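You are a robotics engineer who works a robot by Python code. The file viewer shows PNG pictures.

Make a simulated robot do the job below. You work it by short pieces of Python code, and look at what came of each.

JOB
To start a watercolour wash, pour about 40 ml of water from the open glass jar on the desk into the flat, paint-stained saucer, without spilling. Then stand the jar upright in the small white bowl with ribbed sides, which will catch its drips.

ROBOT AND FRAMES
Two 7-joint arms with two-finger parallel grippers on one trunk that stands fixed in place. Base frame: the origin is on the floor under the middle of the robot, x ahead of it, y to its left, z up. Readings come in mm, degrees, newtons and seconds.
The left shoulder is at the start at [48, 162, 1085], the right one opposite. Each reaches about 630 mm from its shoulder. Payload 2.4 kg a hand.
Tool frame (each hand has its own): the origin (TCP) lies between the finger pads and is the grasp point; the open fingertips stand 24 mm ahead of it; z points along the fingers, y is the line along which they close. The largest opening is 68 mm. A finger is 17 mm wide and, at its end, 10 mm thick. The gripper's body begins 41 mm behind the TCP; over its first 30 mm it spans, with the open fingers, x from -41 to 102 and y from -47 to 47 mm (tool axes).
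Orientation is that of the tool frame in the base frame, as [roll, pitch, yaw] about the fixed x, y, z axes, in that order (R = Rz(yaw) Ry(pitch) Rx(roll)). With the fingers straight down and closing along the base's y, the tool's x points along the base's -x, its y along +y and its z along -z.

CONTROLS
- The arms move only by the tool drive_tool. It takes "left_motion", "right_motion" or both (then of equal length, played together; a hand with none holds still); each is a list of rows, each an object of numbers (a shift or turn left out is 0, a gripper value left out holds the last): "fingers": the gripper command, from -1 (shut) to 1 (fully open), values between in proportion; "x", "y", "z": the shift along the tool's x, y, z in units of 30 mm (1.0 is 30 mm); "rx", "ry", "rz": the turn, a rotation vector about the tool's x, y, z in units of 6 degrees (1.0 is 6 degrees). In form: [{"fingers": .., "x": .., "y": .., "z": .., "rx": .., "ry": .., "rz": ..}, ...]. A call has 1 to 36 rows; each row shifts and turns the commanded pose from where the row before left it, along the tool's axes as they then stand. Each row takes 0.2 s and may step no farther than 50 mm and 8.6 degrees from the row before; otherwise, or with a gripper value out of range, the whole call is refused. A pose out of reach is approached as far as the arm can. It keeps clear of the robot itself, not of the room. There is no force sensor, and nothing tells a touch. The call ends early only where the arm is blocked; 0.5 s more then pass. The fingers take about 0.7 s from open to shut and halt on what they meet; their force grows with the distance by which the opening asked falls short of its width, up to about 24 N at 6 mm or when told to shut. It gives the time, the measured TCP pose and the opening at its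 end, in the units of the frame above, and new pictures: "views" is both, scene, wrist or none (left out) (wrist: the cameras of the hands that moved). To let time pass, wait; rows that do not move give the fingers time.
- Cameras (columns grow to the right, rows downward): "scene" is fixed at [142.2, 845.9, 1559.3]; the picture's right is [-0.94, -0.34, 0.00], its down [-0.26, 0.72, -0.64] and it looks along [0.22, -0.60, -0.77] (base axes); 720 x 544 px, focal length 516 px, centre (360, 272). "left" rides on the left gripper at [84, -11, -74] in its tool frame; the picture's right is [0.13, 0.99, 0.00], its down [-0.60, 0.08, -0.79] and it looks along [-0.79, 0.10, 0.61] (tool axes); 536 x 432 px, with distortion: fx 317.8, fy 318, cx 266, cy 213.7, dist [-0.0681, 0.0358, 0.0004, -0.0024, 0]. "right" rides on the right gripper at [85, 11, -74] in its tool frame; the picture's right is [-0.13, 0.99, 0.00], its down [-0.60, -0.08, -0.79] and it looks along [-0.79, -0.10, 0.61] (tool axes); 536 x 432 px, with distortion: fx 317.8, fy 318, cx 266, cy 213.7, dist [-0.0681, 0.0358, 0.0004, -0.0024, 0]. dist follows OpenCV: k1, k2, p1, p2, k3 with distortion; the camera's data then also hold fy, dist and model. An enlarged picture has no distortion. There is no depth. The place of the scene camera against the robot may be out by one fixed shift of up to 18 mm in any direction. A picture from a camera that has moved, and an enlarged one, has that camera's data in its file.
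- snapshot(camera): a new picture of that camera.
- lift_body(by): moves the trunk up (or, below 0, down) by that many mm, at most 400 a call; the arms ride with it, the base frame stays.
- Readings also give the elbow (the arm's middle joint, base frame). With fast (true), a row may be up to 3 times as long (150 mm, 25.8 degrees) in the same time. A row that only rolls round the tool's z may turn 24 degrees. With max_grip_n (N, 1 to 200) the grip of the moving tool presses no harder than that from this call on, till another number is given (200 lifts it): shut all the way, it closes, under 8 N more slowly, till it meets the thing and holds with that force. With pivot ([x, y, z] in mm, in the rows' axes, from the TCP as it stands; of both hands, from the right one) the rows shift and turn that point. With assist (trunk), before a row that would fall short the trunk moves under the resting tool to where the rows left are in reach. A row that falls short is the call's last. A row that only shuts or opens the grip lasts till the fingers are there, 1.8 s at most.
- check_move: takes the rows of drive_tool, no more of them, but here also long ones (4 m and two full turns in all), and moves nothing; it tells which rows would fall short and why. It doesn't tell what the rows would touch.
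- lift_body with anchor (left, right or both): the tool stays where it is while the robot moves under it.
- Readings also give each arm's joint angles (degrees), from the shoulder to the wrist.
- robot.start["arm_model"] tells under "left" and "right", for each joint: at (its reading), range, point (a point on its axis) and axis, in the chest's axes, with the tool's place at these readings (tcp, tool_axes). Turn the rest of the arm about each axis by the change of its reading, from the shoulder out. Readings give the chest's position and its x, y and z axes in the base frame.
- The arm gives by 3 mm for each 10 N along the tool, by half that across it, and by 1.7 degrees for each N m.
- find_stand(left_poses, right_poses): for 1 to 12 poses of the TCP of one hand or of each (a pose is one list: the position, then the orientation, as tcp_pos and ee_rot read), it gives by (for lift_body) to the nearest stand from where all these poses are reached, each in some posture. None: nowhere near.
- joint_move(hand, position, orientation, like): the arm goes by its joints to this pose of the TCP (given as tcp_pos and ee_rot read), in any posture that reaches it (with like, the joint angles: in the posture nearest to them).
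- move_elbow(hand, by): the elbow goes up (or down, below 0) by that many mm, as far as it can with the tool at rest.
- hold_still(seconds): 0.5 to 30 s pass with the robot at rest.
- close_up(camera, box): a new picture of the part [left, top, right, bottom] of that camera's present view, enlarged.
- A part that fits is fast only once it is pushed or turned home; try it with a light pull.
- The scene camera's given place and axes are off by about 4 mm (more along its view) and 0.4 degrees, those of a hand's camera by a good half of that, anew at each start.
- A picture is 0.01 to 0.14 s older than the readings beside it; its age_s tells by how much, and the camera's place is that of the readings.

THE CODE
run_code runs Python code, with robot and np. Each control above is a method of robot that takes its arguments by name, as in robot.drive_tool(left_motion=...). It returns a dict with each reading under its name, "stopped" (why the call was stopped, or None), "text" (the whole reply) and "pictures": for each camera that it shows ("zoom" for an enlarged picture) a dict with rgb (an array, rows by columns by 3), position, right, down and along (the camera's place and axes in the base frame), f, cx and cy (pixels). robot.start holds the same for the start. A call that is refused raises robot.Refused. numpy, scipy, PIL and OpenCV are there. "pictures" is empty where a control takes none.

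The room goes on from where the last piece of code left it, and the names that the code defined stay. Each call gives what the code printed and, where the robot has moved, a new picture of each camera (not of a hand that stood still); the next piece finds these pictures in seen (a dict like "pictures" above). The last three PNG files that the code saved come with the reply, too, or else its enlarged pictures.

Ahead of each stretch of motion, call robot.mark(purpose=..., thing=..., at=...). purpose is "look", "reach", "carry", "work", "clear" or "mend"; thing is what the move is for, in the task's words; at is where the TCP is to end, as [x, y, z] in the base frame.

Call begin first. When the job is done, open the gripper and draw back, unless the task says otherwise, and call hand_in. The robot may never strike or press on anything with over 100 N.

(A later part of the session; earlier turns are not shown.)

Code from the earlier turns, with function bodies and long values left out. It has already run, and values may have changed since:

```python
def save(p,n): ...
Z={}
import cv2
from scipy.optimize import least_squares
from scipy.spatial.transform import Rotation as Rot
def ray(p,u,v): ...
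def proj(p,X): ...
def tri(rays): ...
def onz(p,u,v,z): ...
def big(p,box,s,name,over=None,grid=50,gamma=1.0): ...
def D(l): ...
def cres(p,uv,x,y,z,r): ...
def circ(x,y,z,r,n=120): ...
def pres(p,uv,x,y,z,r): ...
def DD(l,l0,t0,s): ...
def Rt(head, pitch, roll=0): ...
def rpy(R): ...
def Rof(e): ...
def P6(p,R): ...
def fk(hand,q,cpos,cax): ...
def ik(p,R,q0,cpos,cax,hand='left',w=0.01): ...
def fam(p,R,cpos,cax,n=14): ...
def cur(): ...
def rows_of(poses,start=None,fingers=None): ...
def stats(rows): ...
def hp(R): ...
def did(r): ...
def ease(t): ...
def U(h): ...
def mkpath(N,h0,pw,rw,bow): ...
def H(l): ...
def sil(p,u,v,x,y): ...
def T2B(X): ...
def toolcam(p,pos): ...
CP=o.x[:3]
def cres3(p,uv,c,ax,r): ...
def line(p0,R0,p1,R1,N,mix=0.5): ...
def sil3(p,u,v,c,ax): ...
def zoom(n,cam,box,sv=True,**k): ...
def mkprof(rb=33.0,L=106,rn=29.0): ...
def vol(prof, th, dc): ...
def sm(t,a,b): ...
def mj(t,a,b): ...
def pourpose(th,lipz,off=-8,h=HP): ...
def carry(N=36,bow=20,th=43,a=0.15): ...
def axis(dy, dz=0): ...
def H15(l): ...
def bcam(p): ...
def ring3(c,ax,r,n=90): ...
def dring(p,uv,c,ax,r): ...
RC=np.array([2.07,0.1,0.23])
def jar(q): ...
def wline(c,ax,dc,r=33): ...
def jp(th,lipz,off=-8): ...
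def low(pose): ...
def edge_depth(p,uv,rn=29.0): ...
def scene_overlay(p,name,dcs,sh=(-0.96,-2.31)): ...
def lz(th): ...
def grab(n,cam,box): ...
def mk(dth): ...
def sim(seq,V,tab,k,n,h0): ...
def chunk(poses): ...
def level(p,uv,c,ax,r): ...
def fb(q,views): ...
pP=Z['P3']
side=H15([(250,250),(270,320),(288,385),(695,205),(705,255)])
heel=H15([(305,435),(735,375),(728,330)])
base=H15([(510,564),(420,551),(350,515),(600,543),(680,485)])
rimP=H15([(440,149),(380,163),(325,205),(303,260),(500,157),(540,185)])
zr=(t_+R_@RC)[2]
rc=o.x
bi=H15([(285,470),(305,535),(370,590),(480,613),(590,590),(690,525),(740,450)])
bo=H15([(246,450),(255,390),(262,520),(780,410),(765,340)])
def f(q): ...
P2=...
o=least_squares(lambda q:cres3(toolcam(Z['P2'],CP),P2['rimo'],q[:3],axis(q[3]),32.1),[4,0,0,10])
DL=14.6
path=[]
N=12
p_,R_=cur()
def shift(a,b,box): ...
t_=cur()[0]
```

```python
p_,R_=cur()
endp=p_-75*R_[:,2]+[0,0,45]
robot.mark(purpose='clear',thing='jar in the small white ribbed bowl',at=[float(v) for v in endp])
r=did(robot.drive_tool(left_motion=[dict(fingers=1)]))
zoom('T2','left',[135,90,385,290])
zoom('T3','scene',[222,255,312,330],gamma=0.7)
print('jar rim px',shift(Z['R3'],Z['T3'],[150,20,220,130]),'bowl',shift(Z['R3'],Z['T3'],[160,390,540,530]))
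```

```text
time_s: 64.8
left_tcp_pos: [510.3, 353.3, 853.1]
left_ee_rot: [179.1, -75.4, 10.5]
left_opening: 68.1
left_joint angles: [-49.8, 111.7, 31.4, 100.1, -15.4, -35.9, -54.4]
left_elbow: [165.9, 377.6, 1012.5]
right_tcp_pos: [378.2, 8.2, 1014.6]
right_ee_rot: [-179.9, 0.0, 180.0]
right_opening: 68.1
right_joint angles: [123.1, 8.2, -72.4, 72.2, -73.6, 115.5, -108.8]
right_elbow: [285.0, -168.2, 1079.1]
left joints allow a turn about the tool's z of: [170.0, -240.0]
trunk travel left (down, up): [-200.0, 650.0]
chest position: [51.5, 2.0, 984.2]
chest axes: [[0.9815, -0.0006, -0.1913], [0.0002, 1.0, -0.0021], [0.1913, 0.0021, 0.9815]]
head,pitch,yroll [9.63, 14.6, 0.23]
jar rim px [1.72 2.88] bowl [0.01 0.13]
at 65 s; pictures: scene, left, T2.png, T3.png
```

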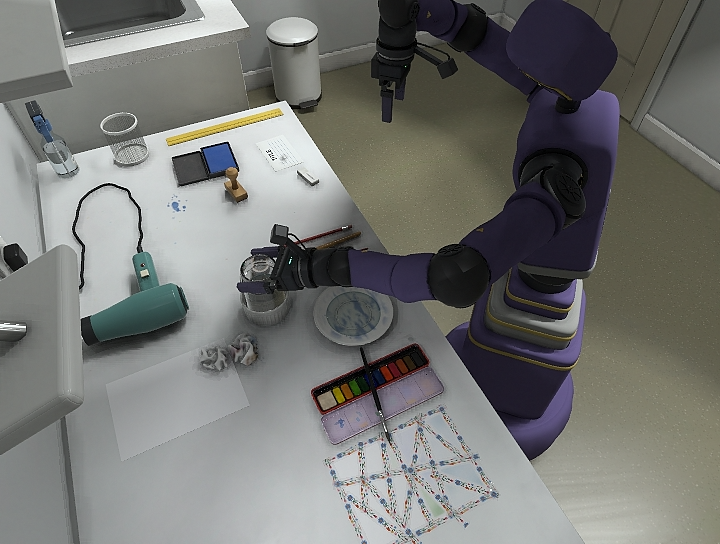

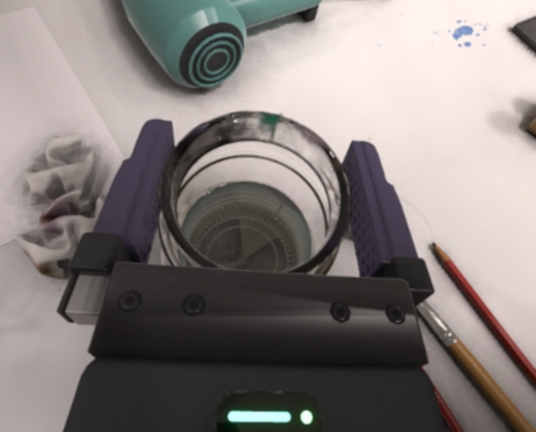

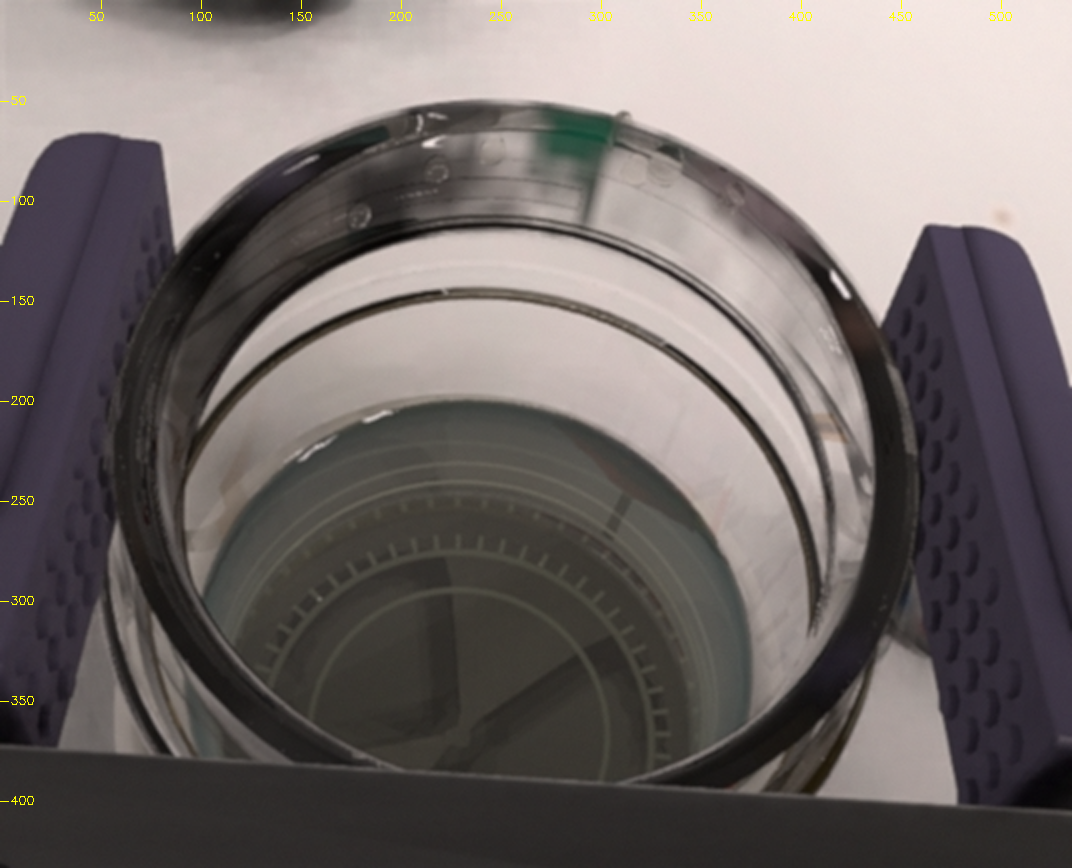

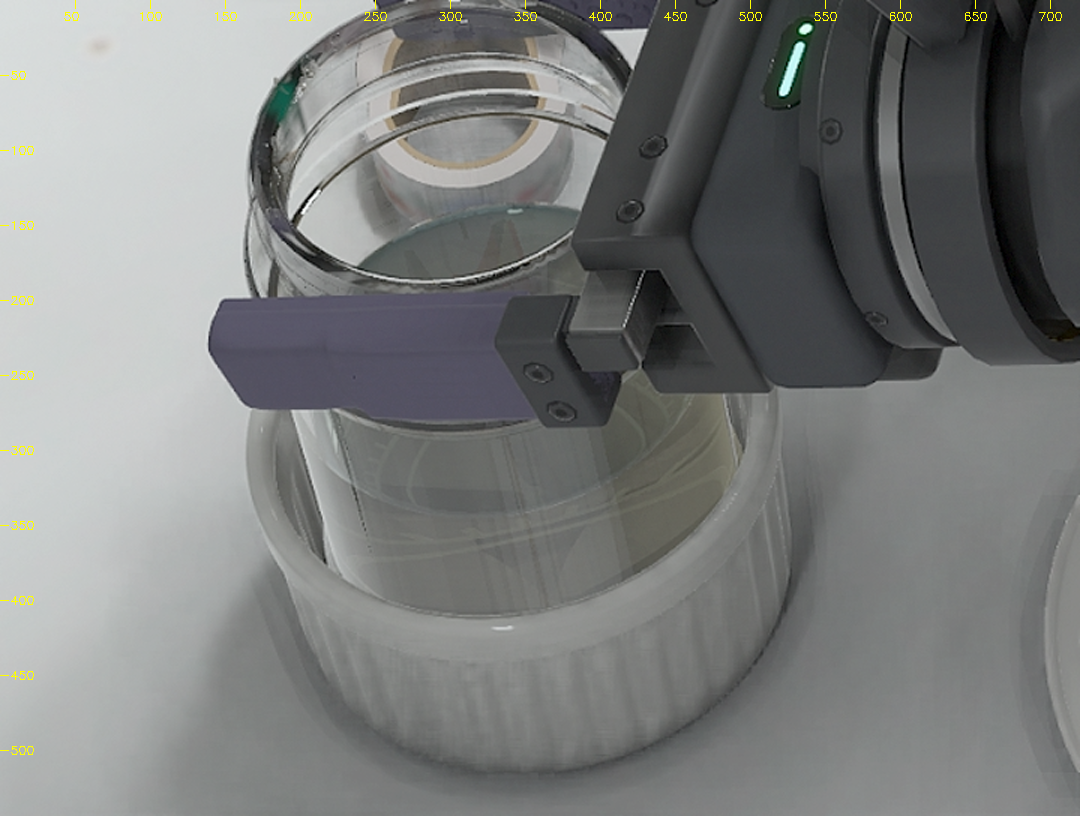

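```python
p_,R_=cur()
endp=p_-80*R_[:,2]+[0,0,55]-0.8*R_[:,1]
path=[(p_+(endp+0.8*R_[:,1]-p_)*sm(i/9,0,1)-0.8*R_[:,1]*sm(i/9,0,0.25),R_) for i in range(1,10)]
rows=rows_of(path,fingers=1)
ck=robot.check_move(left_motion=rows)['text'];print(ck)
if 'every row' in ck:
    r=did(robot.drive_tool(left_motion=rows))
    zoom('U1','scene',[215,235,435,385],gamma=0.8)
    zoom('U2','left',[170,40,350,260])
    zoom('U3','scene',[295,265,415,355]);print('saucer shift px',shift(Z['saucer'],Z['U3'],[100,330,330,500]))
```

```text
every row is in reach
time_s: 67.0
left_tcp_pos: [434.4, 340.3, 928.4]
left_ee_rot: [178.9, -75.6, 10.9]
left_opening: 68.1
left_joint angles: [-14.5, 77.5, 29.0, 126.7, 22.9, -46.5, -118.0]
left_elbow: [69.3, 398.7, 938.8]
right_tcp_pos: [378.3, 8.3, 1014.5]
right_ee_rot: [-179.9, 0.0, -179.9]
right_opening: 68.1
right_joint angles: [122.6, 8.3, -72.6, 72.4, -73.8, 115.1, -109.0]
right_elbow: [282.8, -171.3, 1085.4]
left joints allow a turn about the tool's z of: [60.0, -360.0]
trunk travel left (down, up): [-200.0, 650.0]
chest position: [51.2, 3.0, 988.1]
chest axes: [[0.982, -0.0004, -0.1888], [0.0, 1.0, -0.0022], [0.1888, 0.0021, 0.982]]
head,pitch,yroll [9.83, 14.4, 0.27]
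saucer shift px [0.29 0.28]
at 67 s; pictures: scene, left, U1.png, U2.png, U3.png
```

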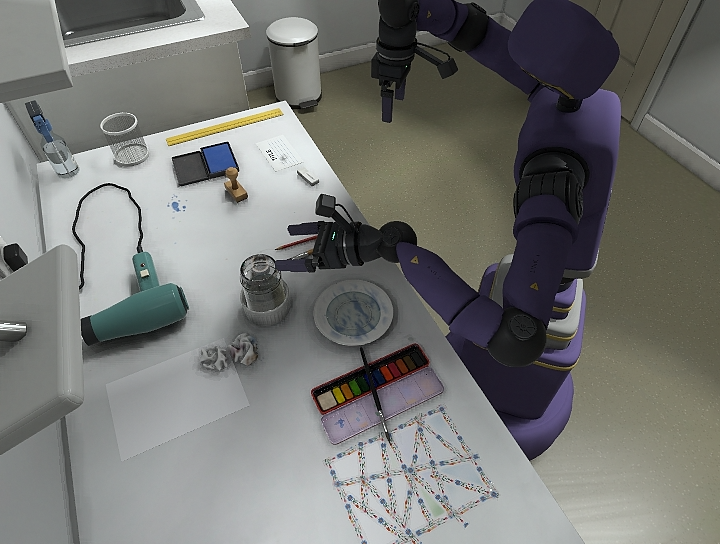

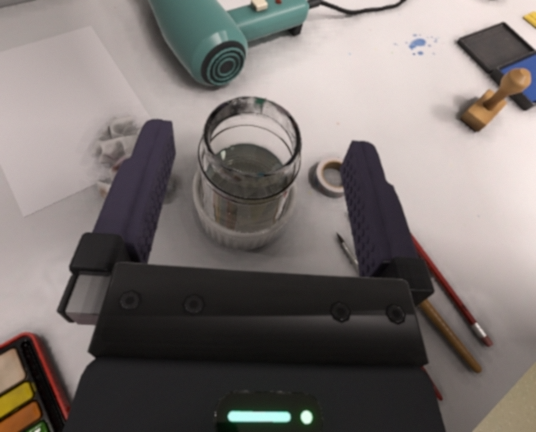

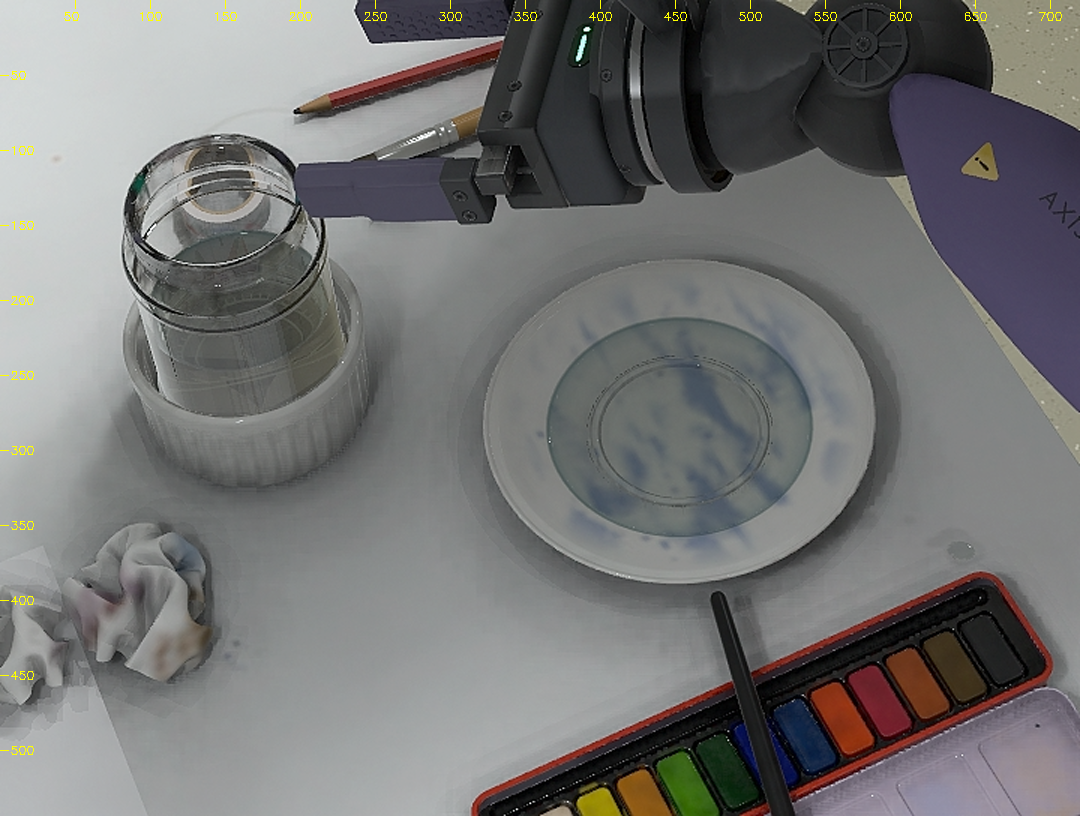

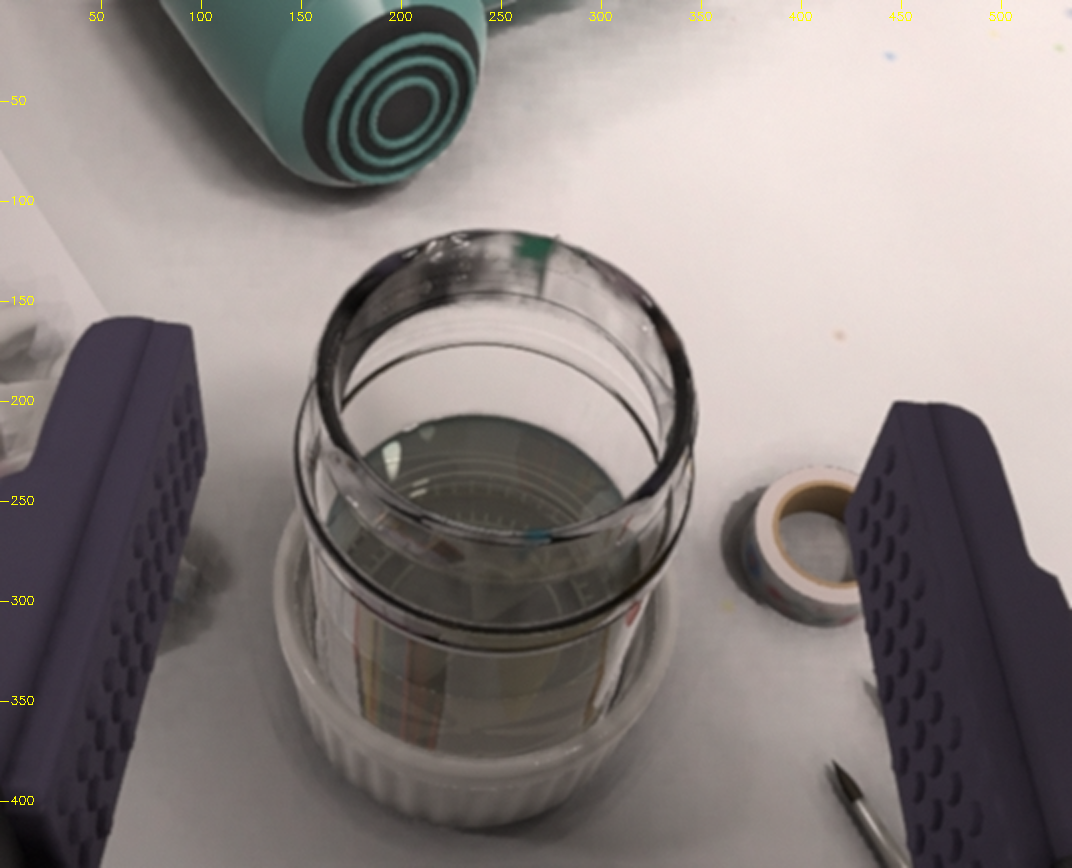

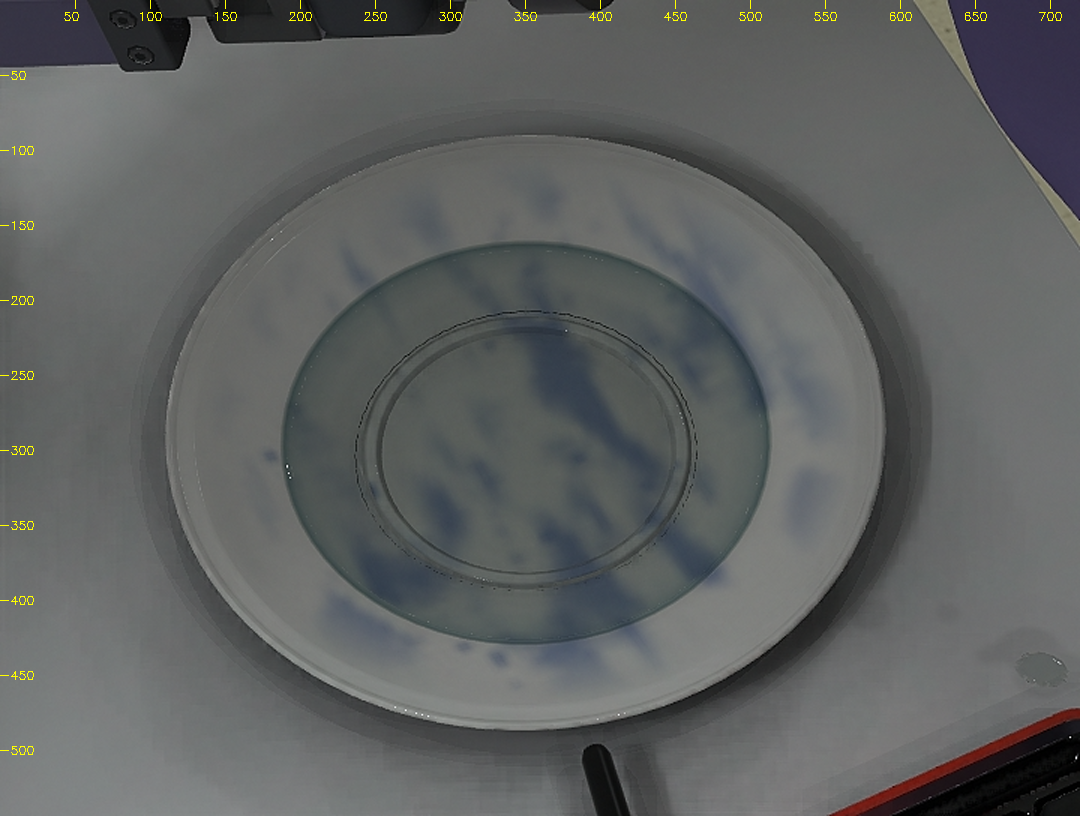

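Request:
hand_in()

```text
Handed in.
```

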